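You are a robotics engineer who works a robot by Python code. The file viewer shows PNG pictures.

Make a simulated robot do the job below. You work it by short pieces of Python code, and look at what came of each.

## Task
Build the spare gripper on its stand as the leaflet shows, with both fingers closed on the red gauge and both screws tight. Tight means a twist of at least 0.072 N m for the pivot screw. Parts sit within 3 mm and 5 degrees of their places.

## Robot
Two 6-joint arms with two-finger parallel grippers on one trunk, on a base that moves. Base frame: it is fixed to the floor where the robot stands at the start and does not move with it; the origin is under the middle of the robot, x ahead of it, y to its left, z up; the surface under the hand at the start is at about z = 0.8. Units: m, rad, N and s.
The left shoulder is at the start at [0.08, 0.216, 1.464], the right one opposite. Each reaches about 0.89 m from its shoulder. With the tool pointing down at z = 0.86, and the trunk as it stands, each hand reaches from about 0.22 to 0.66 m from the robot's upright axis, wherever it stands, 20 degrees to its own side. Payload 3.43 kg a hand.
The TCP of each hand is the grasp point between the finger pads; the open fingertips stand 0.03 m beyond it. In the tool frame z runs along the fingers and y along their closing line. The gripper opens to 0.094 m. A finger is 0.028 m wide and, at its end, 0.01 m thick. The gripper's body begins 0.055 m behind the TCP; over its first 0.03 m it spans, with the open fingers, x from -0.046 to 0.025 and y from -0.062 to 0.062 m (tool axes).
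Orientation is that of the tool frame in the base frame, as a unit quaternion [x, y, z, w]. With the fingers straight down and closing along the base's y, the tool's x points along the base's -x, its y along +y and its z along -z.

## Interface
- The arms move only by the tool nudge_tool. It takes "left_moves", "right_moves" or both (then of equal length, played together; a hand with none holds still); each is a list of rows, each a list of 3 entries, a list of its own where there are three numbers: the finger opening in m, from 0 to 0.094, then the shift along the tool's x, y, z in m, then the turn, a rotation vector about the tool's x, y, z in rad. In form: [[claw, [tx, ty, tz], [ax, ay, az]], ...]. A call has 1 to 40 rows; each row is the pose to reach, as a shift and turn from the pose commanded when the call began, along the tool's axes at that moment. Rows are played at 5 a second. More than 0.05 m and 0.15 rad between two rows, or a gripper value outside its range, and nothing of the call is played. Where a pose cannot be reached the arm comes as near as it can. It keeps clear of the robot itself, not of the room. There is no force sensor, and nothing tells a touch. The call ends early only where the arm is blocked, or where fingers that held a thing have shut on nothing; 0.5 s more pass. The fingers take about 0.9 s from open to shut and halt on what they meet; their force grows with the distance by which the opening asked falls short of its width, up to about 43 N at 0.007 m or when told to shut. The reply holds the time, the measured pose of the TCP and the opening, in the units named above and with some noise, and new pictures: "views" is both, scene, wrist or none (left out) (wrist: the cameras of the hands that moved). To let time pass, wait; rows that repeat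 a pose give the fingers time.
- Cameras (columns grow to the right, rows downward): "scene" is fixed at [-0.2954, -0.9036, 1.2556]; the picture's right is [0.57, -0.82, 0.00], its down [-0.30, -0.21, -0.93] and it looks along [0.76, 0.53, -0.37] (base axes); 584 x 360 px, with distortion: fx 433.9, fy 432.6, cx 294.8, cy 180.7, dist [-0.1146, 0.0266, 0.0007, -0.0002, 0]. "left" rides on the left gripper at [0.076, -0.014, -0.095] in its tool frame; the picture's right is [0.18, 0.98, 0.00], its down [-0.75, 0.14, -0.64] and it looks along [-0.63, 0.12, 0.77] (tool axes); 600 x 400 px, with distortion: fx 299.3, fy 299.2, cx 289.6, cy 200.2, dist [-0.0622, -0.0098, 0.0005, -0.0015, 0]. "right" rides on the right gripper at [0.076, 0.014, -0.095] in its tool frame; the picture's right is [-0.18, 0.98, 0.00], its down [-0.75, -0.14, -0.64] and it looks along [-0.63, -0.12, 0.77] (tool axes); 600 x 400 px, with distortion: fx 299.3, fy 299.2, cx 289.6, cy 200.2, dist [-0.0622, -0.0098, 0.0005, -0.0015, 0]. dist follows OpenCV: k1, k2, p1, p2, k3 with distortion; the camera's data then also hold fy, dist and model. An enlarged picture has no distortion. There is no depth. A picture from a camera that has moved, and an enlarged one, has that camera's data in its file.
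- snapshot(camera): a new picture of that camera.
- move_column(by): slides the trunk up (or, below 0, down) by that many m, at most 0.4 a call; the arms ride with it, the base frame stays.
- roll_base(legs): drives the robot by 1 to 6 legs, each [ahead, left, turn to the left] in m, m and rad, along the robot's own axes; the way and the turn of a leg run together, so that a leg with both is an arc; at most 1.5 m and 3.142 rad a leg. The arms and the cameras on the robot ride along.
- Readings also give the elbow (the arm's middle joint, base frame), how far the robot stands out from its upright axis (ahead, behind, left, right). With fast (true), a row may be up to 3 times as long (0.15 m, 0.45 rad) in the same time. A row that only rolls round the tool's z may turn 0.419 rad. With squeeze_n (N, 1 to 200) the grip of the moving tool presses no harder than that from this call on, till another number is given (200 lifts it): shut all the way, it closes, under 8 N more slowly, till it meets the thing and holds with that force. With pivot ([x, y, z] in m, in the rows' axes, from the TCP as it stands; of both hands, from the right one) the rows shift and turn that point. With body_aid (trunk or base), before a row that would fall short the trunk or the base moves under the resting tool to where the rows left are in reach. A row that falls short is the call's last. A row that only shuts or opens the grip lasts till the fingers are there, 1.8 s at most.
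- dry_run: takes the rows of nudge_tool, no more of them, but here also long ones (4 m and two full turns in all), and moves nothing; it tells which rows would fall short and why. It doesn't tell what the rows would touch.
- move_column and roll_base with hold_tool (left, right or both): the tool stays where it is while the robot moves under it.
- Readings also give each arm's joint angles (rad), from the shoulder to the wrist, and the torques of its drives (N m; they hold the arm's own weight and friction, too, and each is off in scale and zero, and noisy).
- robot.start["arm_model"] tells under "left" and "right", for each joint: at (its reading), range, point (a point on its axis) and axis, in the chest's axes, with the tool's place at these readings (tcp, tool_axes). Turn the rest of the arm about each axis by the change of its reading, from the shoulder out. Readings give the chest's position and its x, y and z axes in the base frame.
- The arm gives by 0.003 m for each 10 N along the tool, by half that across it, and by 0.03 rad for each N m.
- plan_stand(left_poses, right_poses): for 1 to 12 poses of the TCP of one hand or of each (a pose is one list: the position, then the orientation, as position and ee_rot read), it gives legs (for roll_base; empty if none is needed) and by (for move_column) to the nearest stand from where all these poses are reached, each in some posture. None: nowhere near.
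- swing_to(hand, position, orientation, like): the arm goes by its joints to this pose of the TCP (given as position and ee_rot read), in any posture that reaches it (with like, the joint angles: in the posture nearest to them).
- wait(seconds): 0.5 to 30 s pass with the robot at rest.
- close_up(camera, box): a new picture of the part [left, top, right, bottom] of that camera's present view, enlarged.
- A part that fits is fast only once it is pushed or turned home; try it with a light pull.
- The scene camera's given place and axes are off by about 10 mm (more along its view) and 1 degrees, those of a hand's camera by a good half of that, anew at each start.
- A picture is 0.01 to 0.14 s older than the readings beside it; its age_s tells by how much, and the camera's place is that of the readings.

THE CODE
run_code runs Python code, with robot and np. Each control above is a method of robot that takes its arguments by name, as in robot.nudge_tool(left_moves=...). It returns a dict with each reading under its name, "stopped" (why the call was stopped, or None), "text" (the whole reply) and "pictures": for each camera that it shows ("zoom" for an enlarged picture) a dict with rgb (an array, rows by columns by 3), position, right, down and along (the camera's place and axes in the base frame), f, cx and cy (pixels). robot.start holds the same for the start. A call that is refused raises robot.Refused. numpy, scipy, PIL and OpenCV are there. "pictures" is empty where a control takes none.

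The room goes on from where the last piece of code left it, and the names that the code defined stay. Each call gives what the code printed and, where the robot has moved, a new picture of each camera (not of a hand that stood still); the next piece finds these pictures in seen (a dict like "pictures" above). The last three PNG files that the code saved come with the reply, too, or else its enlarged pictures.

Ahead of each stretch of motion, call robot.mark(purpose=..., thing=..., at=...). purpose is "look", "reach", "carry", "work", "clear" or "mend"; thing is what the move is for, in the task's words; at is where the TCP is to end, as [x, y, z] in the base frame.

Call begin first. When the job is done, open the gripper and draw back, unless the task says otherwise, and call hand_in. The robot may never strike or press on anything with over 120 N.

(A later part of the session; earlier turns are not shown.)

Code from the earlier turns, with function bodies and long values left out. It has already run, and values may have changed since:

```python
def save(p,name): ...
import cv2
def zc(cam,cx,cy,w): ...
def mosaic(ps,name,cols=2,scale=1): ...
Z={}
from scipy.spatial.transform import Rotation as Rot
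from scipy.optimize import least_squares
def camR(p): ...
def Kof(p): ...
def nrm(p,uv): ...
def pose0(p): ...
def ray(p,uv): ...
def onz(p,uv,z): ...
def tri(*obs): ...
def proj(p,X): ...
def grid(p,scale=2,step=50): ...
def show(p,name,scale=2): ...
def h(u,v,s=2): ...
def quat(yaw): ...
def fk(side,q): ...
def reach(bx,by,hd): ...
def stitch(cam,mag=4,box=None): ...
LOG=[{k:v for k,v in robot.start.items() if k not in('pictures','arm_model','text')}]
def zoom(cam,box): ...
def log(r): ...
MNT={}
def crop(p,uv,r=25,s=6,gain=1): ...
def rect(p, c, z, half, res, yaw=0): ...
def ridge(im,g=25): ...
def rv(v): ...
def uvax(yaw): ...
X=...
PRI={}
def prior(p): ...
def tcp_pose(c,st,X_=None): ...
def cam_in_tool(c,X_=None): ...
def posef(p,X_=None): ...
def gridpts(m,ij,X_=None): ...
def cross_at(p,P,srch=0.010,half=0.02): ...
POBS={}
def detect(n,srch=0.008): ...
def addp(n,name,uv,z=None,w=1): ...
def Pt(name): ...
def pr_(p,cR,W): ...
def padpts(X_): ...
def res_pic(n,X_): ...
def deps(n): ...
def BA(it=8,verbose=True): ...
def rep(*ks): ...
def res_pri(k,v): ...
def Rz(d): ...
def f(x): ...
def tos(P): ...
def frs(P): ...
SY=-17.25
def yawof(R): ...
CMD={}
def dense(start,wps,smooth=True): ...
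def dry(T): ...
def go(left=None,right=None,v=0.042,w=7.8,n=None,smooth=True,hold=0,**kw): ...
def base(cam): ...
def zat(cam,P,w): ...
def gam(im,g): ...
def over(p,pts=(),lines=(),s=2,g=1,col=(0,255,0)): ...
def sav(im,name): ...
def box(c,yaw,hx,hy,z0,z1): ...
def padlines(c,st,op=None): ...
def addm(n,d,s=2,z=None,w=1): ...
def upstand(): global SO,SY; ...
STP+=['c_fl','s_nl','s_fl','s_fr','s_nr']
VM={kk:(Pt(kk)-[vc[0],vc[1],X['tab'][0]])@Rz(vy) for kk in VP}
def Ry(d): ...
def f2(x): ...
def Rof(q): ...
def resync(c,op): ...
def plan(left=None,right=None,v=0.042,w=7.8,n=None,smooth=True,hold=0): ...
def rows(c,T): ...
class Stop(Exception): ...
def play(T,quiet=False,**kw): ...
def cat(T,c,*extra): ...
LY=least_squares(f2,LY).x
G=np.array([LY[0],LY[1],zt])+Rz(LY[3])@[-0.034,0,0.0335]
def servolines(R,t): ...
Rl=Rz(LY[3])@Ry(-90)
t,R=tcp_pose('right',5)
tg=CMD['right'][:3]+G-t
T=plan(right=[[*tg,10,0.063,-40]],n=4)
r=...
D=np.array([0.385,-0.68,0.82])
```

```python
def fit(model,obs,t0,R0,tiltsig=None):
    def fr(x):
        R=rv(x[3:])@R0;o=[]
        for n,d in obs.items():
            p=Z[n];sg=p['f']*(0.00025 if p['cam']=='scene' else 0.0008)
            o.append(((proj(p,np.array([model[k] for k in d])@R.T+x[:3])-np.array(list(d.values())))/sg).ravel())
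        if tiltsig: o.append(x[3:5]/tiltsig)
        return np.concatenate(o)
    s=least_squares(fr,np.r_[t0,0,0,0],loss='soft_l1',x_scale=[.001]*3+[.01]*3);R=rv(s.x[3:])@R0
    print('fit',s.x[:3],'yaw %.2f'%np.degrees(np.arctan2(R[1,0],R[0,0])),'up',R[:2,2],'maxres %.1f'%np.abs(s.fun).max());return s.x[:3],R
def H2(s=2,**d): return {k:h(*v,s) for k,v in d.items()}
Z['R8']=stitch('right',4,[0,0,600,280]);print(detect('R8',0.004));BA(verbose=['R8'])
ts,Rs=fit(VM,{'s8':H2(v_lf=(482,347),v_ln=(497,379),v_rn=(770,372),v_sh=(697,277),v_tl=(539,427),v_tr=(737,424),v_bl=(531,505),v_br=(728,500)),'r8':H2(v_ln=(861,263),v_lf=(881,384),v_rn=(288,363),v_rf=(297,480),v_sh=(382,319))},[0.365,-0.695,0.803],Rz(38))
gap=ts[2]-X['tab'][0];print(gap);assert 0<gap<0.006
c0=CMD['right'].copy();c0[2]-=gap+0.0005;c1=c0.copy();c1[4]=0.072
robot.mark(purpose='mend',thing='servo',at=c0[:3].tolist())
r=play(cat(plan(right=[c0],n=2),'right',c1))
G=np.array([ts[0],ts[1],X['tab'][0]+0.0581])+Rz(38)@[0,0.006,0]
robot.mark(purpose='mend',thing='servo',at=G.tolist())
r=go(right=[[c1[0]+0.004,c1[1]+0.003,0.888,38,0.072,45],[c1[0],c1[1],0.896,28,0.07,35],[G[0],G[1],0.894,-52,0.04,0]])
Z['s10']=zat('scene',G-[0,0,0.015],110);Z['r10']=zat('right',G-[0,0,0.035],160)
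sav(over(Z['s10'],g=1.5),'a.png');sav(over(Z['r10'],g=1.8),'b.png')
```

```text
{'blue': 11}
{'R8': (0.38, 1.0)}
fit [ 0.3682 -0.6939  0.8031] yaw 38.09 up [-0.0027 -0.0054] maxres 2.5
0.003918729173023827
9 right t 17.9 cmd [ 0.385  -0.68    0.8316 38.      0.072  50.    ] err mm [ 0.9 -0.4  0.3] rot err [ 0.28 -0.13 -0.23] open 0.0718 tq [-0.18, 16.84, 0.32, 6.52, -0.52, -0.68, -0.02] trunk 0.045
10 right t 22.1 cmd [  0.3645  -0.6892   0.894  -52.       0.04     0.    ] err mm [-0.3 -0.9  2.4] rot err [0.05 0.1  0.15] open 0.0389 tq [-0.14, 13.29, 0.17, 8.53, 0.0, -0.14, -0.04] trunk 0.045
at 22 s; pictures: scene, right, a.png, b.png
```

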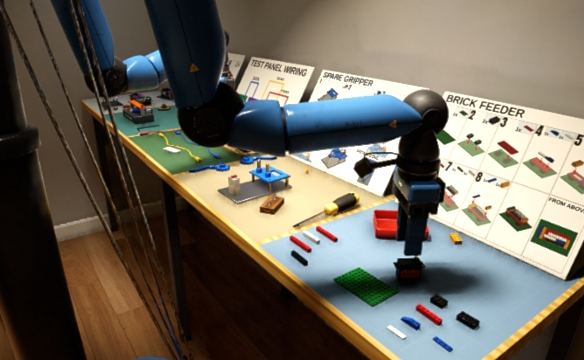

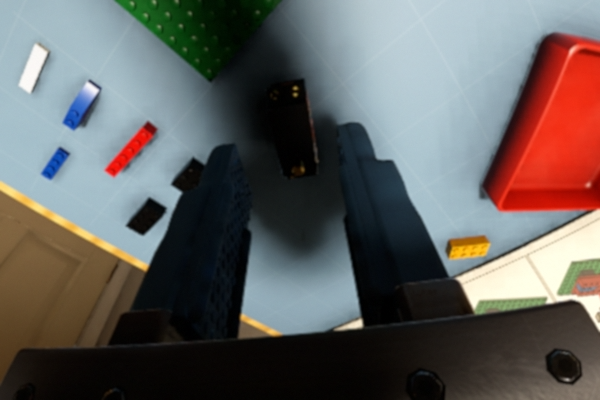

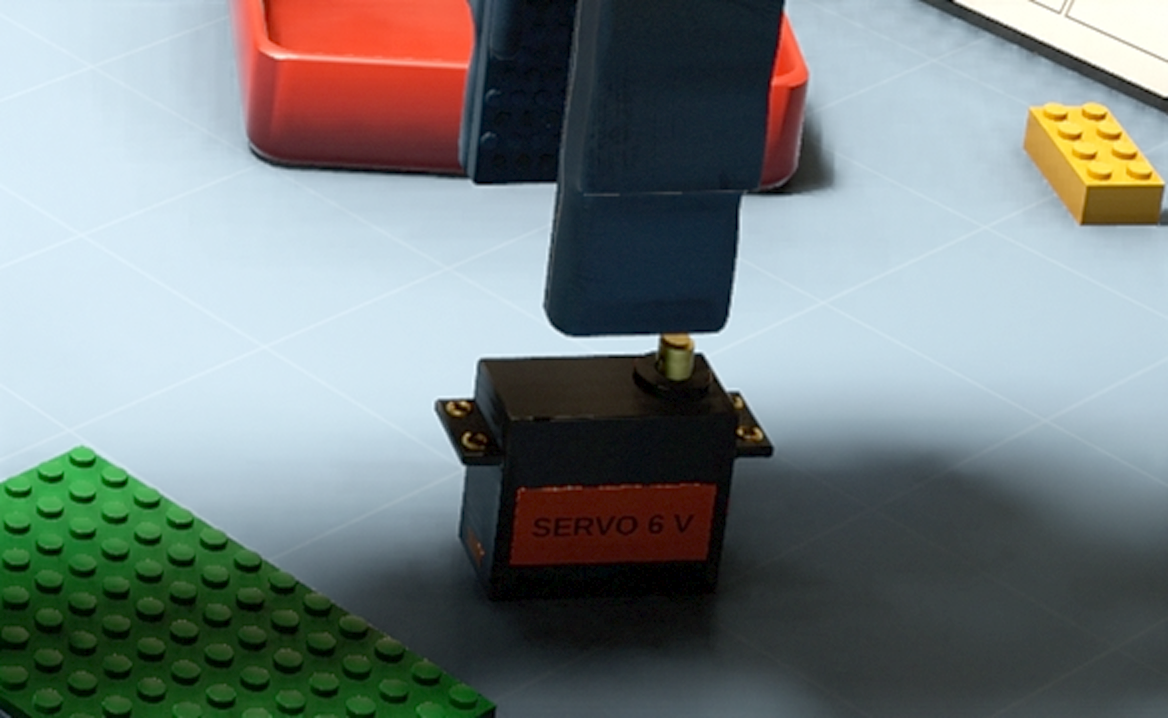

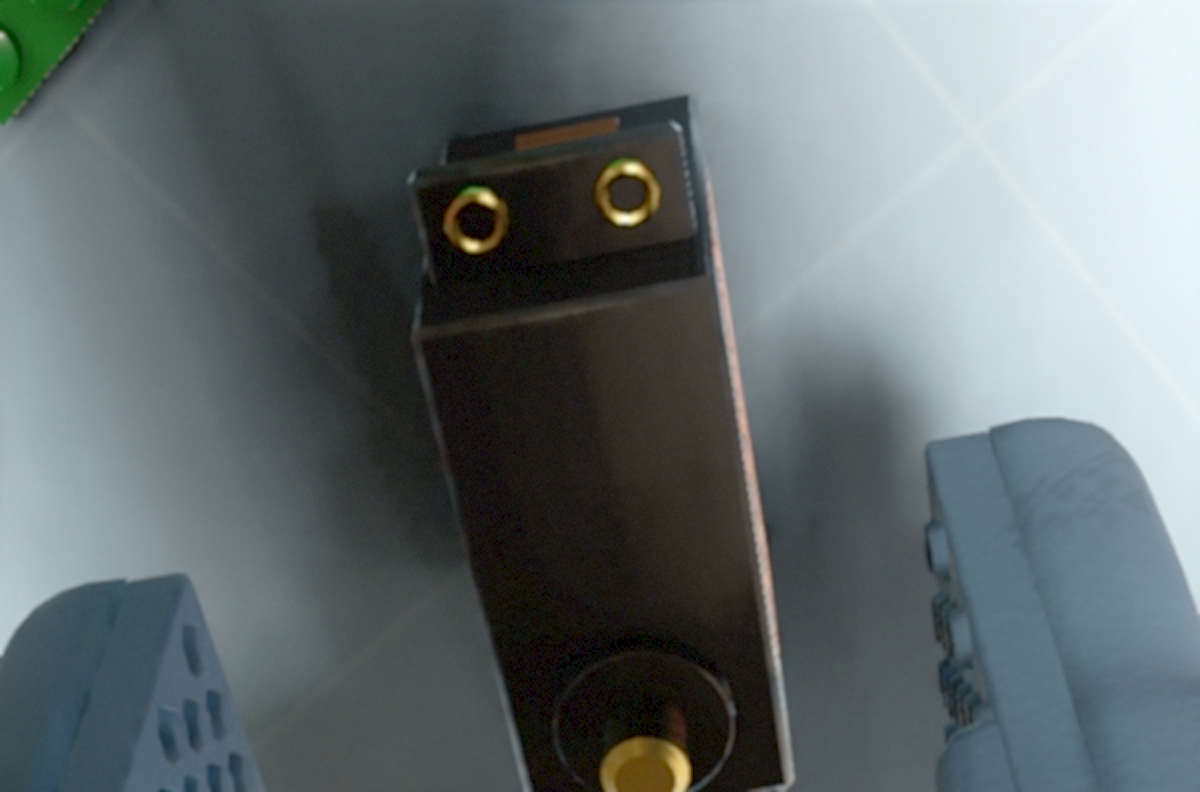

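```python
Z['R10']=stitch('right',4,[60,0,600,280]);print(detect('R10',0.004));BA(verbose=['R10'])
ts,Rs=fit(VM,{'s10':H2(v_lf=(459,409),v_ln=(475,440),v_rn=(750,433),v_tl=(518,488),v_tr=(716,484),v_bl=(510,565),v_br=(707,560)),'r10':H2(v_ln=(476,220),v_lf=(628,193),v_sh=(646,781))},ts,Rz(38),0.002)
t,R=tcp_pose('right',10);print(t,yawof(R),X['tab'],X['he_right'])
sy=np.degrees(np.arctan2(Rs[1,0],Rs[0,0]));G=ts+Rs@[0,0.006,0.0580];tg=CMD['right'][:3]+G-t;yw=CMD['right'][3]+sy-90-yawof(R);print(G,tg,yw)
robot.mark(purpose='mend',thing='servo',at=G.tolist())
r=play(cat(plan(right=[[*tg,yw,0.032]],n=4),'right',[*tg,yw,0]),squeeze_n=22)
Z['r11']=zc('right',295,170,200);Z['s11']=zat('scene',G-[0,0,0.03],90)
r=go(right=[[tg[0],tg[1],tg[2]+0.007,yw,0]],n=2)
Z['r12']=zc('right',295,170,200);Z['s12']=zat('scene',G-[0,0,0.03],90)
mosaic([gam(Z[k]['rgb'],1.8) for k in('r11','r12','s11','s12')],'a.png')
```

```text
{'blue': 9}
{'R10': (0.36, 2.2)}
fit [ 0.3686 -0.6942  0.7994] yaw 38.02 up [ 0.0006 -0.0001] maxres 1.7
[ 0.3642 -0.689   0.8945] -51.872864670618185 [ 0.7993 -0.3494] [-0.0091 -0.0011  0.0185  0.005   0.0062  0.0053]
[ 0.3649 -0.6894  0.8574] [ 0.3652 -0.6896  0.8569] -52.10972878617949
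11 right t 24.1 cmd [  0.3652  -0.6896   0.8569 -52.1097   0.       0.    ] err mm [-0.6 -0.8  2.2] rot err [-0.05  0.15  0.01] open 0.0189 tq [-0.7, 12.43, 0.32, 8.49, 0.02, -0.02, -0.03] trunk 0.045
12 right t 25.0 cmd [  0.3652  -0.6896   0.8639 -52.1097   0.       0.    ] err mm [-0.7  2.1  1.4] rot err [-0.05  0.15  0.26] open 0.0189 tq [-0.84, 14.13, 0.15, 7.94, 0.0, -0.16, -0.12] trunk 0.045
at 25 s; pictures: scene, right, a.png
```

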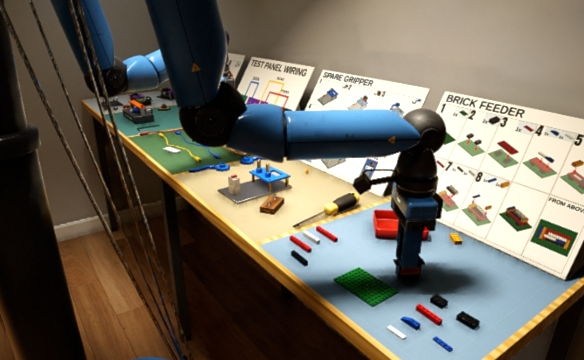

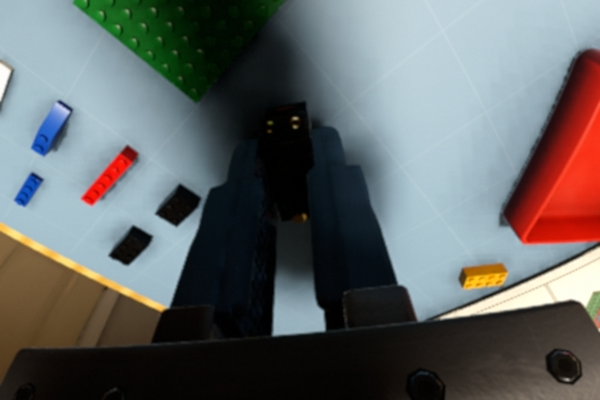

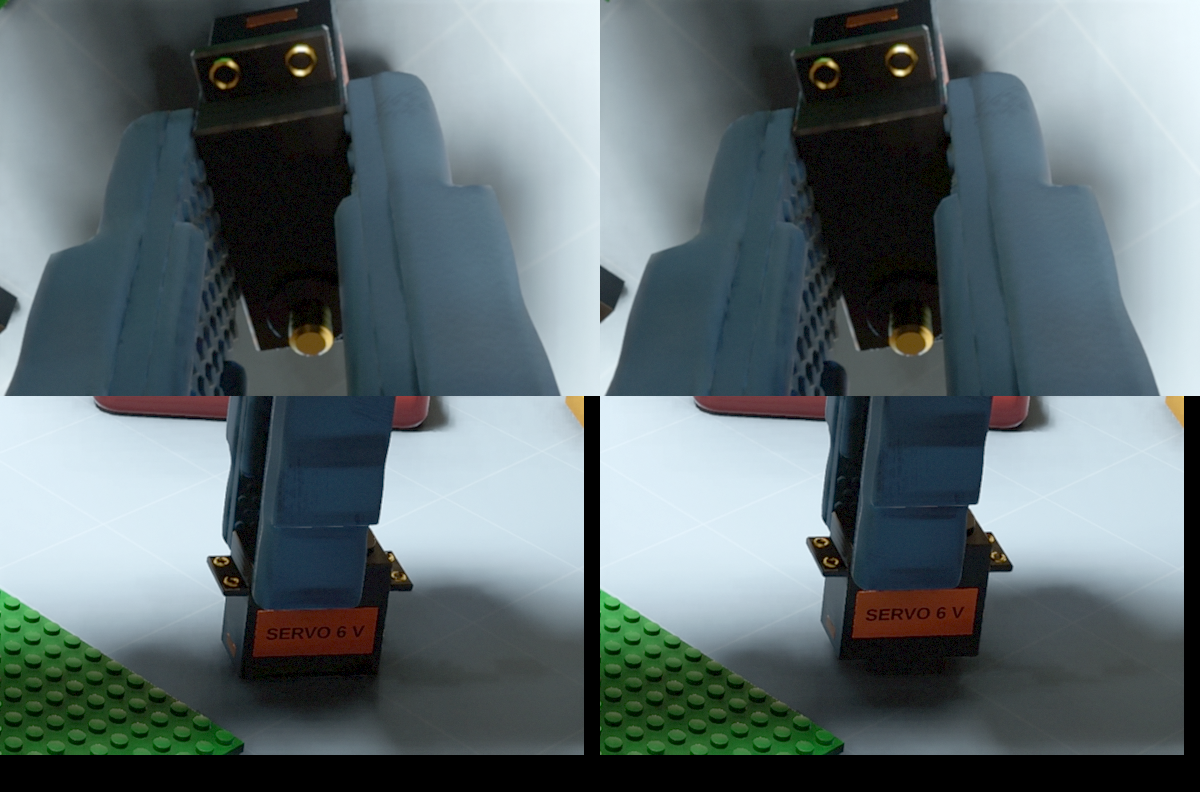

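```python
upstand();tg=frs([0.032,-0.003,0.900]);c0=CMD['right']
robot.mark(purpose='carry',thing='servo',at=frs([0.032,-0.003,0.87]).tolist())
r=go(right=[[c0[0]+0.012,c0[1]+0.04,0.905,-57,0],[0.44,-0.51,0.918,-75,0],[*frs([0.033,-0.08,0.918]),-104,0],[*frs([0.032,-0.005,0.916]),SY-90,0],[*tg,SY-90,0]],v=0.036)
def look3(P,wr=290,wl=130,ws=55,g=1.5,which='rls',Pr=None):
    st=len(LOG)-1
    for ch,cam,w,fn in(('r','right',wr,'a.png'),('l','left',wl,'b.png'),('s','scene',ws,'c.png')):
        if ch in which:
            Z[ch+str(st)]=p=zat(cam,P,w)
            if cam!='scene':
                s0=st
                while s0>2 and np.allclose(LOG[s0-1]['cmd'][cam][:5],LOG[st]['cmd'][cam][:5]) and np.allclose(LOG[s0-1][cam+'_joint angles'],LOG[st][cam+'_joint angles'],atol=0.0011): s0-=1
                if (cam,s0) in PRI: p['st']=s0
            sav(over(p,pts=[Pt(k) for k in STP],g=g),fn)
look3(frs([0.022,-0.003,0.848]),wr=260)
```

```text
13 right t 28.7 cmd [   0.5766   -0.2368    0.9    -107.1884    0.        0.    ] err mm [-0.9 -2.4  0.7] rot err [ 0.2  -0.28 -0.06] open 0.0189 tq [-0.32, 19.49, -0.1, 9.09, 0.08, 0.08, -0.06] trunk 0.045
at 29 s; pictures: scene, right, a.png, b.png, c.png
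```

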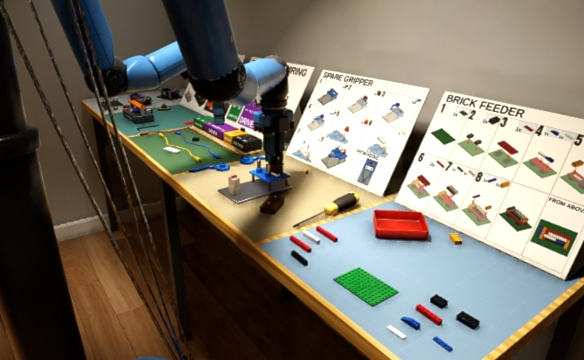

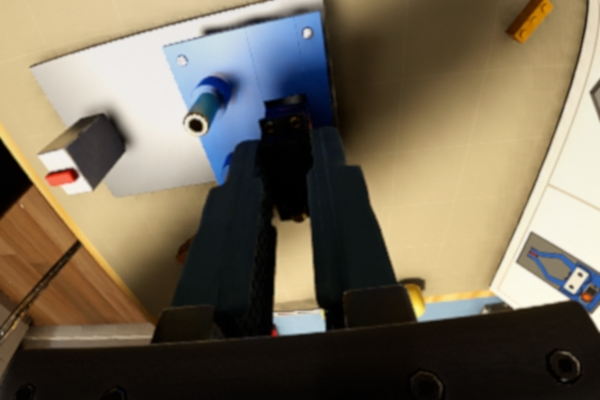

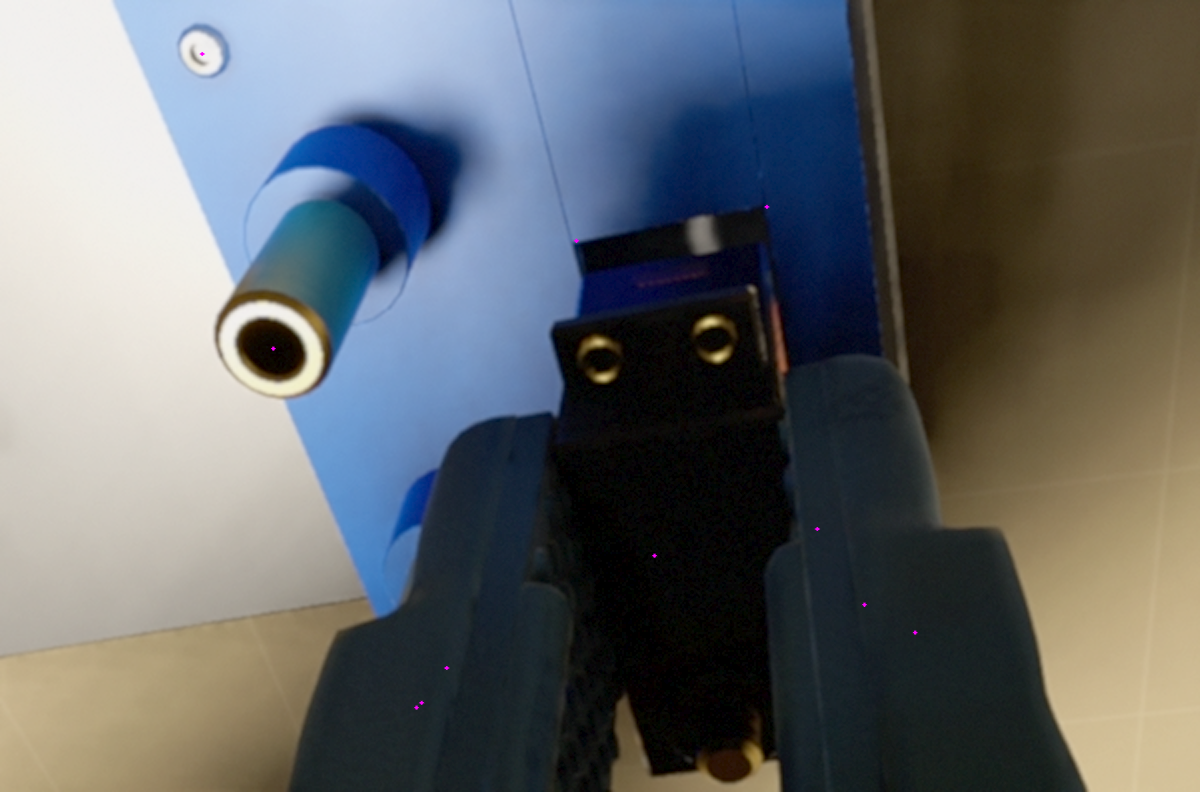

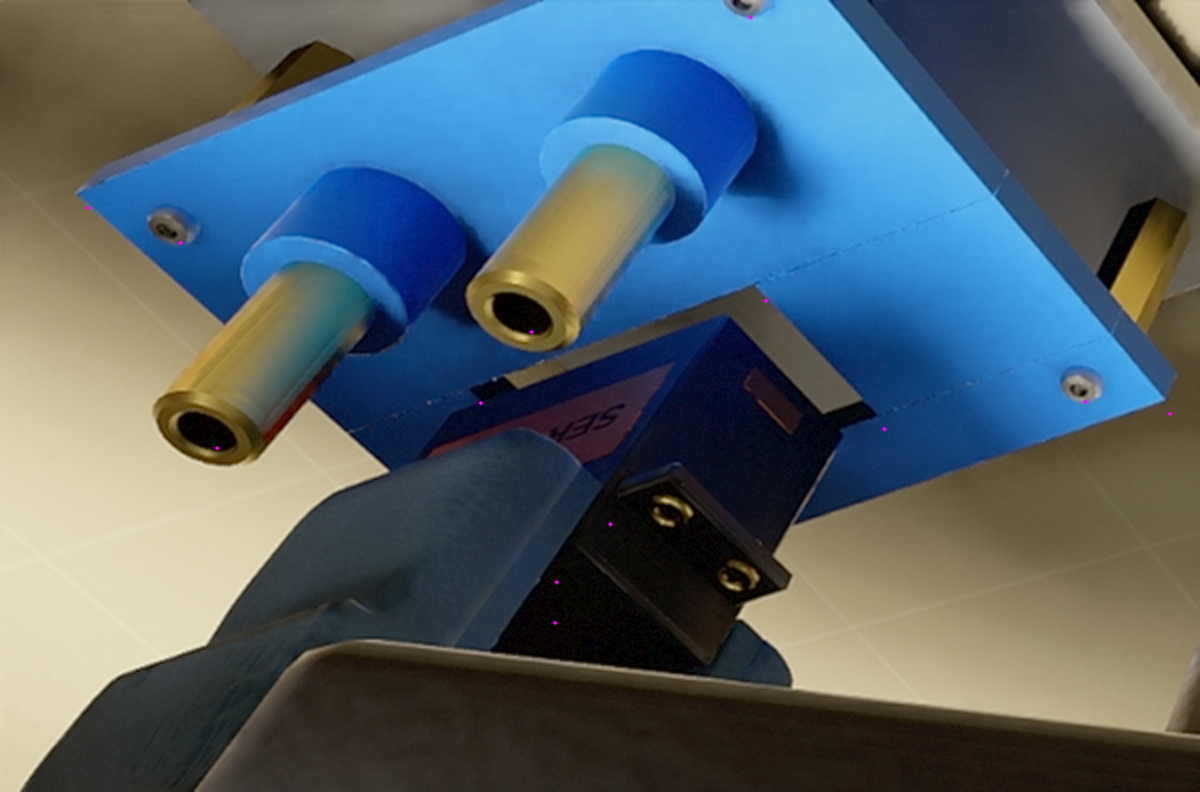

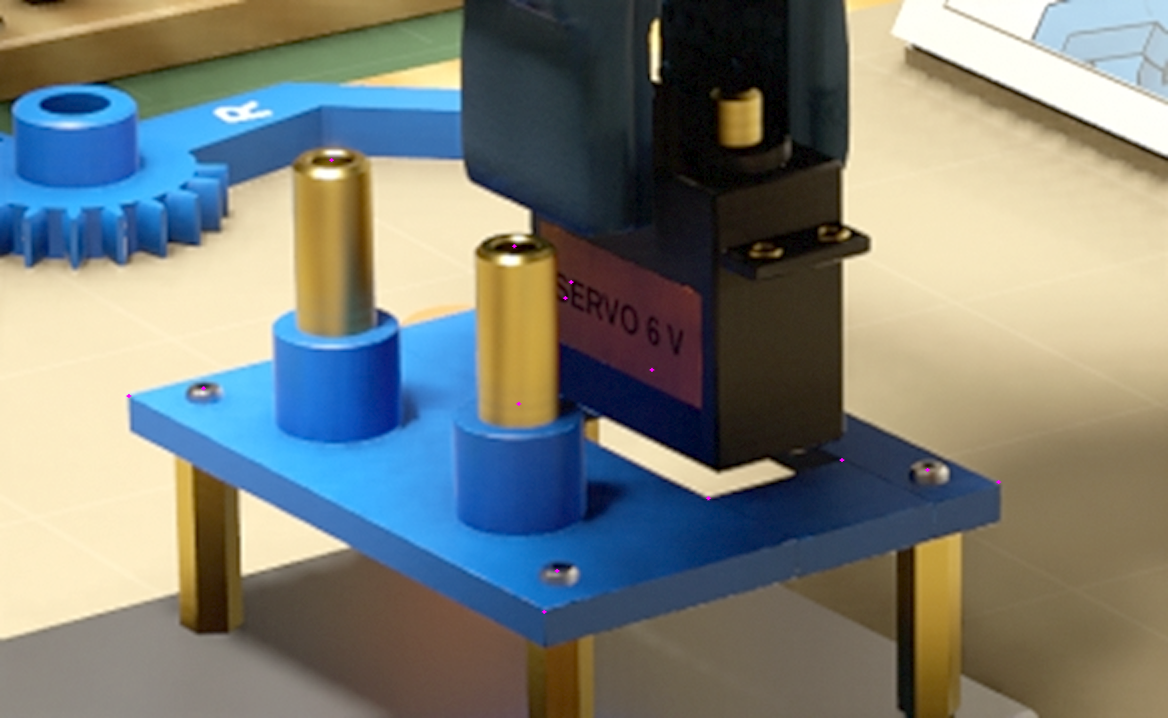

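```python
Z['l13']['st']=13;print(Z['r13']['st'])
addm('l13',dict(c_nr=(78,193),d_nr=(167,229),pR=(207,433),pL=(521,314),s_nl=(756,286),s_fl=(876,415),s_nr=(470,389),d_fl=(1078,387),c_fl=(1162,398)))
addm('r13',dict(d_nl=(201,53),pL=(271,347),s_nl=(575,241),s_fl=(763,206)))
Z['R13']=stitch('right',4,[0,0,600,280]);print(detect('R13',0.003));BA(verbose=['R13','r13','l13']);upstand()
VM.update(b_nl=np.array([-.01,.02,0]),b_nr=np.array([-.01,-.02,0]),b_fl=np.array([.01,.02,0]),b_fr=np.array([.01,-.02,0]))
ts,Rs=fit(VM,{'s13':H2(b_nr=(719,470),b_fr=(846,437),v_rn=(765,250),v_rf=(833,233),v_tr=(701,291),v_br=(703,410)),'r13':H2(v_ln=(599,358),v_lf=(714,339),v_sh=(729,766)),'l13':H2(v_ln=(672,511),v_lf=(739,576),b_nl=(727,315),b_fl=(843,436),v_bl=(673,365))},frs([0.032,-0.009,0.842]),Rz(SY),0.004)
print(SY,tos(ts)*1000);t,R=tcp_pose('right',13);print(tos(t)*1000,R.T@(ts-t),R.T@Rs,LOG[13]['left_joint angles'],LOG[13]['left_position'])
```

```text
13
{'tan': 7}
{'R13': (0.14, 0.5), 'r13': (0.2, 0.5), 'l13': (0.24, 1.0)}
fit [ 0.5741 -0.2444  0.8414] yaw -16.92 up [-0.0003  0.0011] maxres 1.7
-17.16489487815562 [ 32.0477 -10.956  841.4164]
[ 31.8425  -4.9957 900.758 ] [-0.0062  0.      0.0593] [[ 0.0051  1.      0.0055]
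 [ 1.     -0.0051  0.0028]
 [ 0.0028  0.0055 -1.    ]] [0.023, 0.147, 0.0, 1.749, 0.003, -1.897, -0.719] [0.5876, -0.0327, 0.9715]
at 29 s; pictures: 399_zoom.png, 400_zoom.png, 401_zoom.png
```

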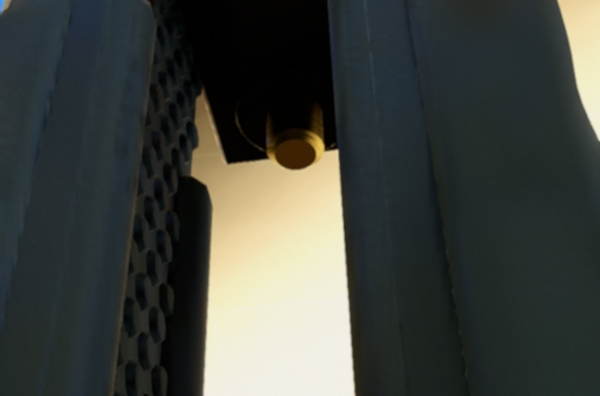

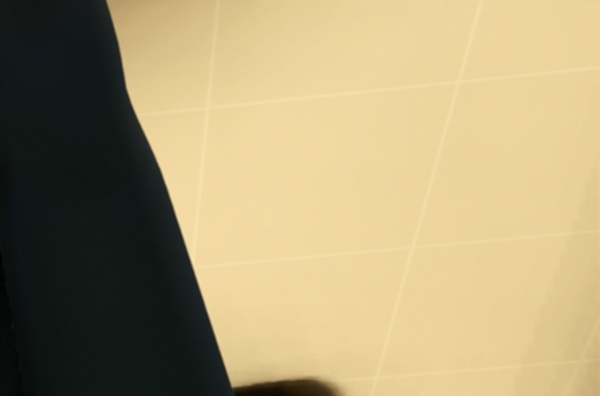

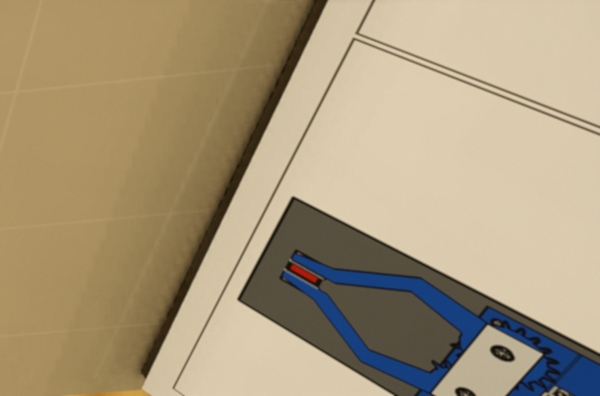

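```python
def track1(p0,uv0,P0,p1,P1,r=13,s=22,minc=0.75,horiz=False):
    C,R=posef(p0);E=np.eye(3)[:2] if horiz else R.T[:2]
    a=proj(p0,np.vstack([P0,P0+0.001*E]));b=proj(p1,np.vstack([P1,P1+0.001*E]));A=(a[1:]-a[0]).T@np.linalg.inv((b[1:]-b[0]).T)
    H,W=p1['rgb'].shape[:2]
    if not(r<b[0][0]<W-r and r<b[0][1]<H-r): return None
    M=np.c_[A,np.array(uv0)-A@[r,r]];T=cv2.warpAffine(gam(p0['rgb'],1.5),M,(2*r+1,2*r+1),flags=cv2.INTER_CUBIC|cv2.WARP_INVERSE_MAP,borderMode=cv2.BORDER_REPLICATE)
    c=np.round(b[0]);I=cv2.getRectSubPix(gam(p1['rgb'],1.5),(2*(r+s)+1,)*2,(float(c[0]),float(c[1])))
    m=cv2.matchTemplate(I,T,cv2.TM_CCOEFF_NORMED);j,i=np.unravel_index(m.argmax(),m.shape)
    if m.max()<minc or min(i,j)==0 or max(i,j)==2*s: return None
    q=lambda a,b,c:0.5*(a-c)/(a-2*b+c)
    return c+[i-s+q(*m[j,i-1:i+2]),j-s+q(*m[j-1:j+2,i])]
def relocate(n0,n1,s=30):
    for k,(uv,w) in list(POBS[n0].items()):
        q=track1(Z[n0],uv,Pt(k),Z[n1],Pt(k),s=s,horiz=True,minc=0.85)
        if q is not None: addp(n1,k,q,w=w)
    return list(POBS.get(n1,{}))
def trackpart(model,obs,new,t0,R0,dt):
    out={}
    for (n,d),n1 in zip(obs.items(),new):
        o={}
        for k,uv in d.items():
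            P0=t0+R0@model[k];q=track1(Z[n],uv,P0,Z[n1],P0+dt,r=9,s=14)
            if q is not None:o[k]=q
        if o: out[n1]=o
    print({n:list(o) for n,o in out.items()});return out
def ds(u,v,z): return Rz(SY)@np.array([u,v,z])/1000
def rel(c,u=0,v=0,z=0,yaw=0,op=None):
    q=CMD[c].copy();q[:3]+=ds(u,v,z);q[3]+=yaw
    if op is not None:q[4]=op
    return q
def grab(P,wr=260,wl=130,ws=55,which='rls',g=1.5,fn='a.png',lines=()):
    st=len(LOG)-1;ims=[]
    for ch,cam,w in(('r','right',wr),('l','left',wl),('s','scene',ws)):
        if ch in which: Z[ch+str(st)]=p=zat(cam,P,w);ims.append(over(p,lines=lines,s=1,g=g))
    mosaic(ims,fn,cols=2 if len(ims)>1 else 1);return st
def look3(P,wr=290,wl=130,ws=55,g=1.5,which='rls',pts=None):
    st=len(LOG)-1
    for ch,cam,w,fn in(('r','right',wr,'a.png'),('l','left',wl,'b.png'),('s','scene',ws,'c.png')):
        if ch in which: Z[ch+str(st)]=p=zat(cam,P,w);sav(over(p,pts=[] if pts is None else pts,g=g),fn)
o13={'s13':H2(b_nr=(719,470),v_rn=(765,250),v_rf=(833,233),v_tr=(701,291),v_br=(703,410)),'r13':H2(v_ln=(599,358),v_lf=(714,339),v_sh=(729,766)),'l13':H2(v_ln=(672,511),v_lf=(739,576),b_nl=(727,315),v_bl=(673,365))}
r=go(right=[rel('right',0,2.0,-1.8,-0.25)],n=2)
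st=grab(frs([0.022,-0.003,0.848]))
print(relocate('r13','r14'),relocate('l13','l14'));BA(5,verbose=['r14','l14']);upstand()
o14=trackpart(VM,o13,['s14','r14','l14'],ts,Rs,ds(0,2,-1.8));ts,Rs=fit(VM,o14,ts,Rs,0.002);print(tos(ts)*1000,tos(tcp_pose('right',14)[0])*1000)
```

```text
14 right t 29.6 cmd [   0.5772   -0.2349    0.8982 -107.4384    0.        0.    ] err mm [-1.5 -0.8  1.1] rot err [ 0.2  -0.28  0.19] open 0.0189 tq [-0.28, 19.78, -0.21, 7.95, -0.03, 0.07, 0.0] trunk 0.045
['d_nl', 'pL', 's_nl'] ['c_nr', 'd_nr', 'pR', 'pL', 's_fl', 's_nr', 'd_fl', 'c_fl']
{'r14': (0.51, 65.3), 'l14': (0.23, 1.2)}
{'s14': ['b_nr', 'v_rn', 'v_rf', 'v_tr', 'v_br'], 'r14': ['v_ln', 'v_lf', 'v_sh'], 'l14': ['v_ln', 'v_lf', 'v_bl']}
fit [ 0.5743 -0.2416  0.8396] yaw -16.88 up [-0.0003  0.0015] maxres 1.9
[ 31.5238  -8.2586 839.5969] [ 31.3154  -2.0101 899.379 ]
at 30 s; pictures: scene, right, a.png
```

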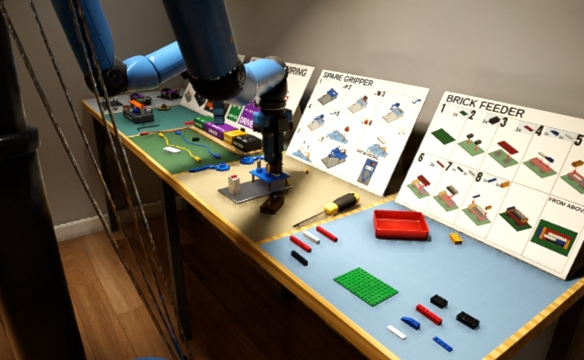

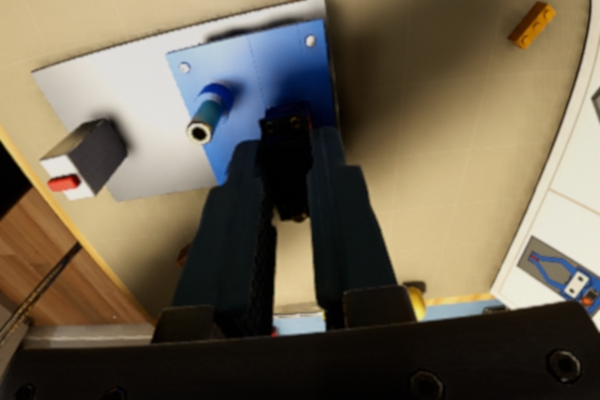

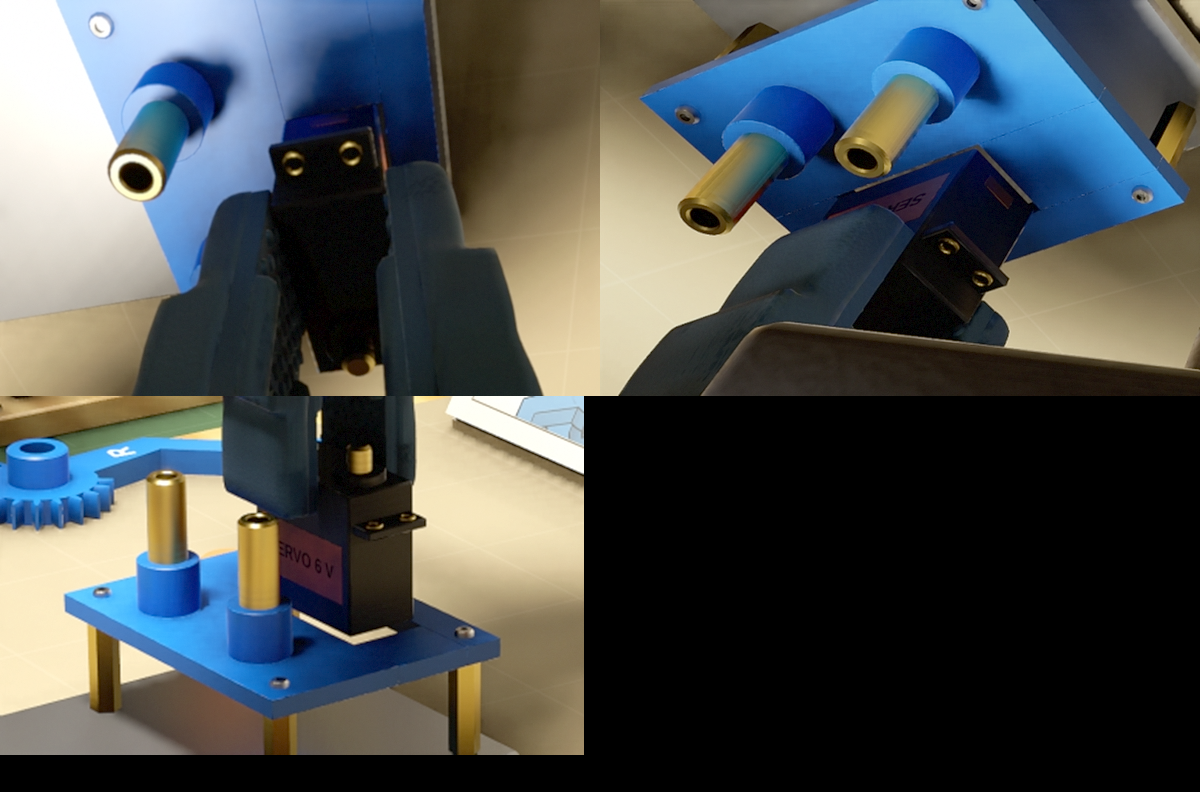

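```python
POBS['r14'].pop('s_nl');BA(4,verbose=['r14'])
CH=np.mean([d['chest position'] for d in LOG[1:]],0);CR=Rot.from_matrix([np.array(d['chest axes']).T for d in LOG[1:]]).mean().as_matrix();print(CH,Rot.from_matrix(CR).as_rotvec(degrees=True))
def fkw(c,q): t,R=fk(c,q);return CH+CR@t,CR@R
def ik(c,t,R,q0):
    def fr(q): a,b=fkw(c,q);return np.r_[a-t,0.3*Rot.from_matrix(b@R.T).as_rotvec(),q[2]]
    return least_squares(fr,q0).x
def jrep(c,sts):
  for st in sts:
    d=LOG[st]
    if d['stopped']: continue
    q=np.array(d[c+'_joint angles']);cm=np.r_[d['cmd'][c],0][:6];t,R=fkw(c,q)
    print(st,'fk-cmd',((t-cm[:3])*1000).round(1),'vis-cmd',((tcp_pose(c,st)[0]-cm[:3])*1000).round(1) if ('T',c,st) in X else None,'dq',((q-ik(c,cm[:3],Rof(cm),q))*1000).round(1),q)
jrep('right',range(2,15))
print(np.array([d['left_position'] for d in LOG[2:]]).std(0),np.array([d['left_joint torques'] for d in LOG[2:]]).std(0),tcp_pose('left',2)[0],tcp_pose('left',13)[0],tcp_pose('left',14)[0])
sav(np.zeros((8,8,3)),'a.png')
```

```text
{'r14': (0.27, 0.5)}
[ 0.076  -0.1731  1.4632] [ 0.0175  0.0154 -9.7781]
2 fk-cmd [-0.6  1.9  1.1] vis-cmd [-0.6  1.9  0.9] dq [ -1.2  -4.    0.    9.8   0.  -10.    1.5] [ 0.784  0.412  0.     1.134  0.    -1.55  -1.204]
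3 fk-cmd [0.5 1.7 0.8] vis-cmd None dq [-2.8 -4.1 -0.   9.3  0.  -6.4 -0.3] [ 0.782  0.447  0.     0.962  0.    -1.41  -1.203]
5 fk-cmd [-0.4  0.4  1.7] vis-cmd [-0.7  0.7  1. ] dq [ 0.4 -4.4  0.  12.3 -1.7 -5.3  3.8] [ 1.169  0.279  0.     1.059  0.716 -1.356 -1.681]
6 fk-cmd [0.8 0.3 1.2] vis-cmd None dq [-1.5 -0.9  0.   5.   0.2 -4.1  3.7] [ 1.166  0.326  0.     0.901  0.737 -1.274 -1.754]
7 fk-cmd [0.2 0.6 0.5] vis-cmd None dq [-1.  -0.1 -0.   2.4 -1.8 -4.3  2.8] [ 1.162  0.304  0.     0.981  0.724 -1.316 -1.71 ]
8 fk-cmd [ 0.6 -0.5  1.3] vis-cmd [ 1.2 -0.1  1.1] dq [ 2.1 -0.2 -0.   7.3  4.1 -4.2 -6.9] [ 0.272  0.354  0.     0.785 -0.75  -1.614 -0.949]
9 fk-cmd [ 1.  -0.6  1.5] vis-cmd None dq [ 2.1  1.2 -0.   5.9  4.6 -4.7 -6.3] [ 0.272  0.368  0.     0.747 -0.749 -1.597 -0.932]
10 fk-cmd [-0.5  0.3  0.6] vis-cmd [-0.3  0.3  0.5] dq [ 0.5 -1.   0.   3.1  0.1 -3.4 -1.3] [ 0.696  0.066  0.     1.607  0.    -1.674  0.04 ]
11 fk-cmd [-0.4 -0.3  2.1] vis-cmd None dq [ 0.2 -0.1 -0.   6.7 -2.  -7.8 -2. ] [ 0.695  0.077  0.     1.482 -0.002 -1.56   0.042]
12 fk-cmd [-0.9  0.4  1.2] vis-cmd None dq [ 0.2 -1.6 -0.   5.7 -2.  -6.3 -1.9] [ 0.695  0.073  0.     1.506 -0.002 -1.581  0.042]
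13 fk-cmd [-1.  -1.6  0.7] vis-cmd [-1.  -1.6  0.8] dq [ 2.5 -7.7 -0.  14.   0.2 -2.3 -2.6] [-0.508  0.372  0.     1.21   0.    -1.578  2.208]
14 fk-cmd [-0.9 -0.7  1.4] vis-cmd [-1.3 -0.6  1.1] dq [ 0.8 -7.4 -0.  15.8  0.2 -3.4 -5.3] [-0.513  0.377  0.     1.199  0.    -1.571  2.213]
[0.0008 0.0005 0.0001] [0.1288 0.2471 0.1968 0.1292 0.0273 0.0234 0.0318] [ 0.5877 -0.0337  0.9706] [ 0.5877 -0.0332  0.9711] [ 0.5877 -0.0329  0.9708]
at 30 s; pictures: a.png
```

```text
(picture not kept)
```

```python
def prior(p):
    key=(p['cam'],p['st'])
    if key not in PRI:
        c=p['cam'];d=LOG[p['st']];R1=Rot.from_quat(d[c+'_ee_rot']);R2=Rot.from_matrix(camR(p)@MNT[c][1].T);t3,R3=fkw(c,d[c+'_joint angles'])
        Rm=Rot.concatenate([R1,R2,Rot.from_matrix(R3)]).mean([1,1,1.5]).as_matrix(); p2=p['position']-R2.as_matrix()@MNT[c][0]
        PRI[key]=((np.array(d[c+'_position'])+p2)*0.15+0.7*t3,Rm)
    return PRI[key]
def relocate(n0,n1,s=30):
    got={}
    for k,(uv,w) in list(POBS[n0].items()):
        q=track1(Z[n0],uv,Pt(k),Z[n1],Pt(k),s=s,horiz=True,minc=0.85)
        if q is not None: got[k]=(q,w,q-proj(Z[n1],Pt(k))[0])
    if not got: return []
    m=np.median([g[2] for g in got.values()],0)
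    for k,g in got.items():
        if np.linalg.norm(g[2]-m)<3.5: addp(n1,k,g[0],w=g[1])
    return list(POBS.get(n1,{}))
def svcheck(dt):
    global ts,Rs,o14
    st=grab(frs([0.022,-0.003,0.848]));a,b,c=['%s%d'%(k,st) for k in'srl']
    print(relocate('r14',b),relocate('l13',c));BA(5,verbose=[b,c]);upstand()
    o14=trackpart(VM,o14,[dict(s=a,r=b,l=c)[k[0]] for k in o14],ts,Rs,dt);ts,Rs=fit(VM,o14,ts,Rs,0.004);print(tos(ts)*1000,tos(tcp_pose('right',st)[0])*1000);jrep('right',[st])
r=play({'right':np.array([rel('right',0.6,-0.8,-0.8,-0.2),rel('right',0.7,-0.9,-1.8,-0.3),rel('right',0.75,-1.0,-3.0,-0.3)])})
svcheck(ds(0.5,-0.7,-2.5))
```

```text
15 right t 30.4 cmd [   0.5776   -0.2361    0.8952 -107.7384    0.        0.    ] err mm [-1.  -0.3  2.3] rot err [-0.02 -0.16 -0.08] open 0.0189 tq [0.01, 19.15, 0.27, 7.96, 0.08, 0.47, -0.04] trunk 0.045
['d_nl', 'pL'] ['c_nr', 'd_nr', 'pR', 'pL', 's_nr', 'd_fl', 'c_fl']
{'r15': (0.13, 0.3), 'l15': (0.21, 0.9)}
{'s15': ['v_rn', 'v_rf', 'v_tr', 'v_br'], 'r15': ['v_ln', 'v_lf', 'v_sh'], 'l15': ['v_ln', 'v_lf', 'v_bl']}
fit [ 0.5755 -0.2422  0.8371] yaw -17.48 up [0.0012 0.001 ] maxres 1.7
[ 32.8992  -8.5316 837.1293] [ 32.9202  -2.1369 897.0294]
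15 fk-cmd [0.  0.4 1.8] vis-cmd [-0.1 -0.   1.8] dq [ 0.2 -3.6  0.  11.2  2.2 -2.6 -2.9] [-0.511  0.382  0.     1.183  0.002 -1.56   2.218]
at 30 s; pictures: scene, a.png
```

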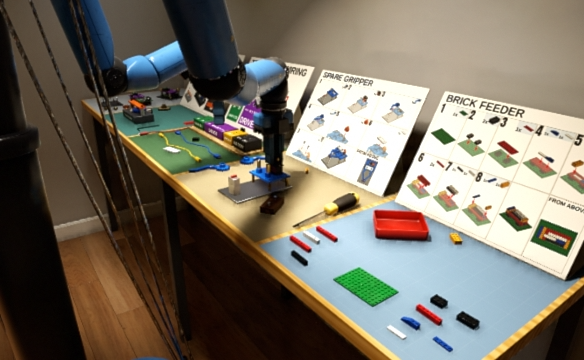

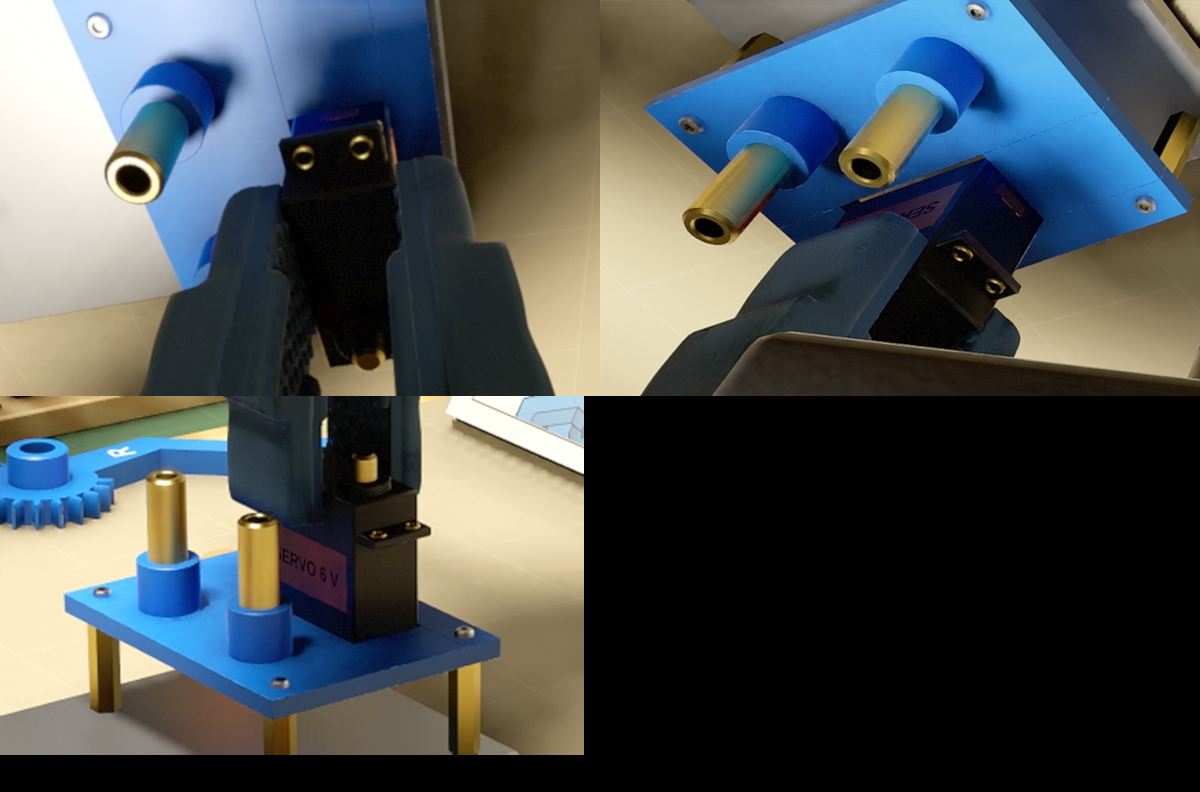

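```python
r=play({'right':np.array([rel('right',-0.5,-0.4,-0.4),rel('right',-0.7,-0.5,-1.4),rel('right',-0.7,-0.5,-3.0)])})
svcheck(ds(-0.5,-0.4,-2.5))
```

```text
16 right t 31.3 cmd [   0.5768   -0.2364    0.8922 -107.7384    0.        0.    ] err mm [-0.5 -0.1  1.7] rot err [ 0.04 -0.25  0.17] open 0.0189 tq [0.32, 19.6, -0.29, 8.5, 0.01, 0.0, -0.08] trunk 0.045
['d_nl', 'pL'] ['c_nr', 'd_nr', 'pR', 'pL', 's_nl', 'd_fl', 'c_fl']
{'r16': (0.12, 0.3), 'l16': (0.21, 0.7)}
{'s16': ['v_rn', 'v_rf', 'v_tr', 'v_br'], 'r16': ['v_ln', 'v_lf', 'v_sh'], 'l16': ['v_ln', 'v_lf', 'v_bl']}
fit [ 0.5748 -0.2427  0.8341] yaw -17.31 up [0.0012 0.001 ] maxres 2.7
[ 32.3035  -9.2426 834.1129] [ 32.1991  -3.1326 893.5049]
16 fk-cmd [-0.8 -0.5  1.4] vis-cmd [-0.3 -0.5  1.3] dq [ 1.3 -7.1 -0.  15.3  2.2 -3.2 -3. ] [-0.51   0.377  0.     1.18   0.002 -1.552  2.218]
at 31 s; pictures: scene, right, a.png
```

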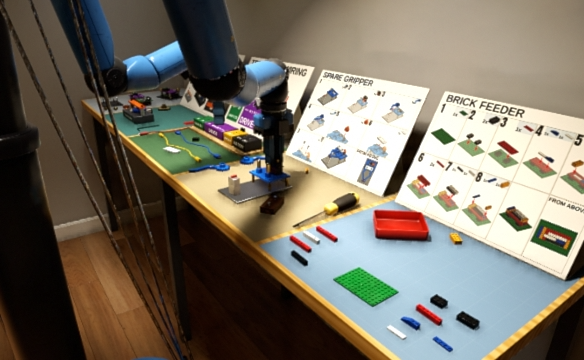

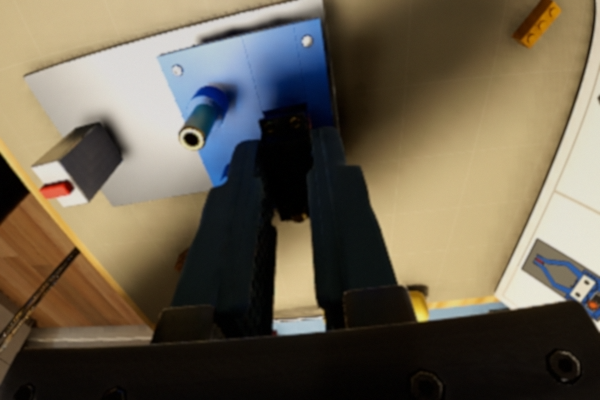

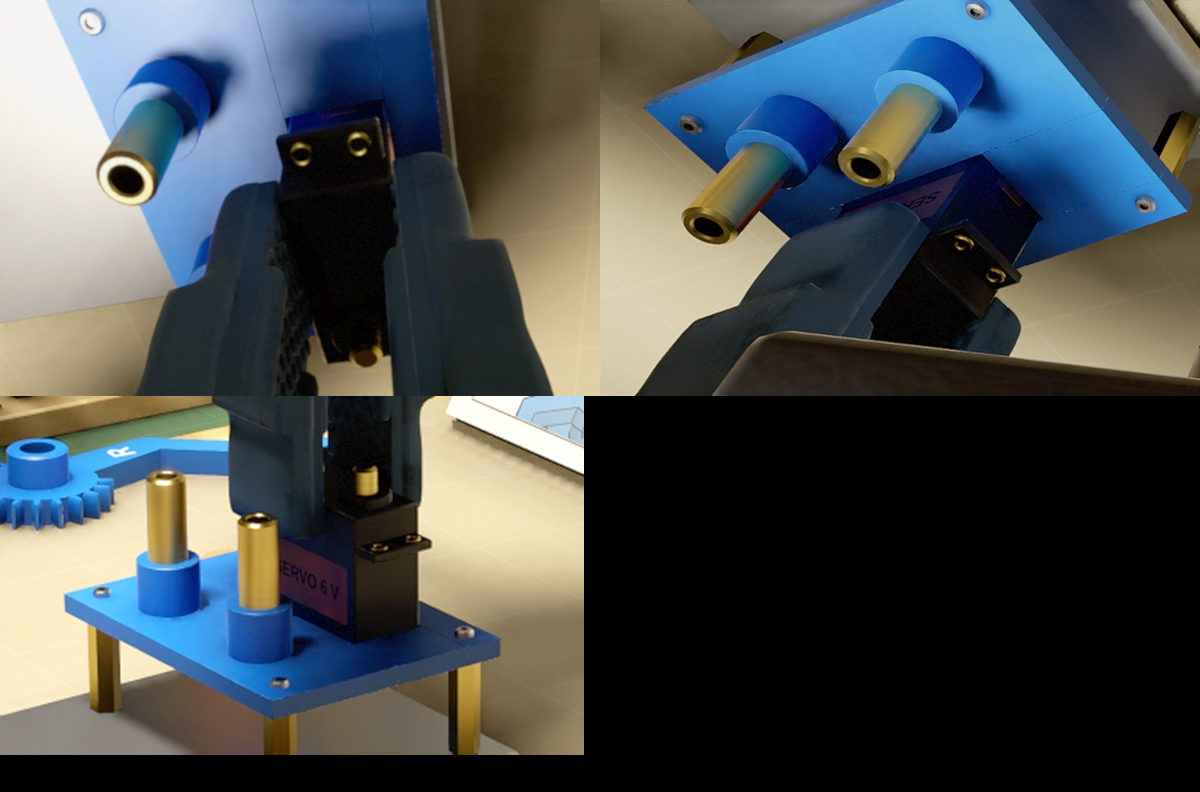

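```python
robot.mark(purpose='work',thing='servo',at=frs([0.032,-0.003,0.8705]).tolist())
r=play({'right':np.array([rel('right',0,0,-z) for z in(3,9,16,21,24,26.3)])})
svcheck(ds(0,0,-22.8))
```

```text
17 right t 32.6 cmd [   0.5768   -0.2364    0.8659 -107.7384    0.        0.    ] err mm [ 0.5 -1.2  5.2] rot err [ 0.04 -0.25  0.08] open 0.0189 tq [-0.79, 17.27, 0.3, 5.79, 0.21, 0.81, -0.05] trunk 0.045
['pL'] ['c_nr', 'd_nr', 'pR', 'pL', 'd_fl', 'c_fl']
{'r17': (0.13, 0.1), 'l17': (0.3, 0.8)}
{'s17': ['v_rn'], 'r17': ['v_ln', 'v_lf', 'v_sh'], 'l17': ['v_ln', 'v_lf']}
fit [ 0.5752 -0.2423  0.8112] yaw -17.40 up [0.0013 0.0007] maxres 1.3
[ 32.4877  -8.7028 811.1737] [ 32.478   -2.4309 870.8794]
17 fk-cmd [1.  0.3 4.3] vis-cmd [0.3 0.1 5. ] dq [  0.3  -1.1  -0.   15.4   0.2 -12.3  -3. ] [-0.511  0.4    0.     1.07   0.    -1.468  2.218]
at 33 s; pictures: scene, right, a.png
```

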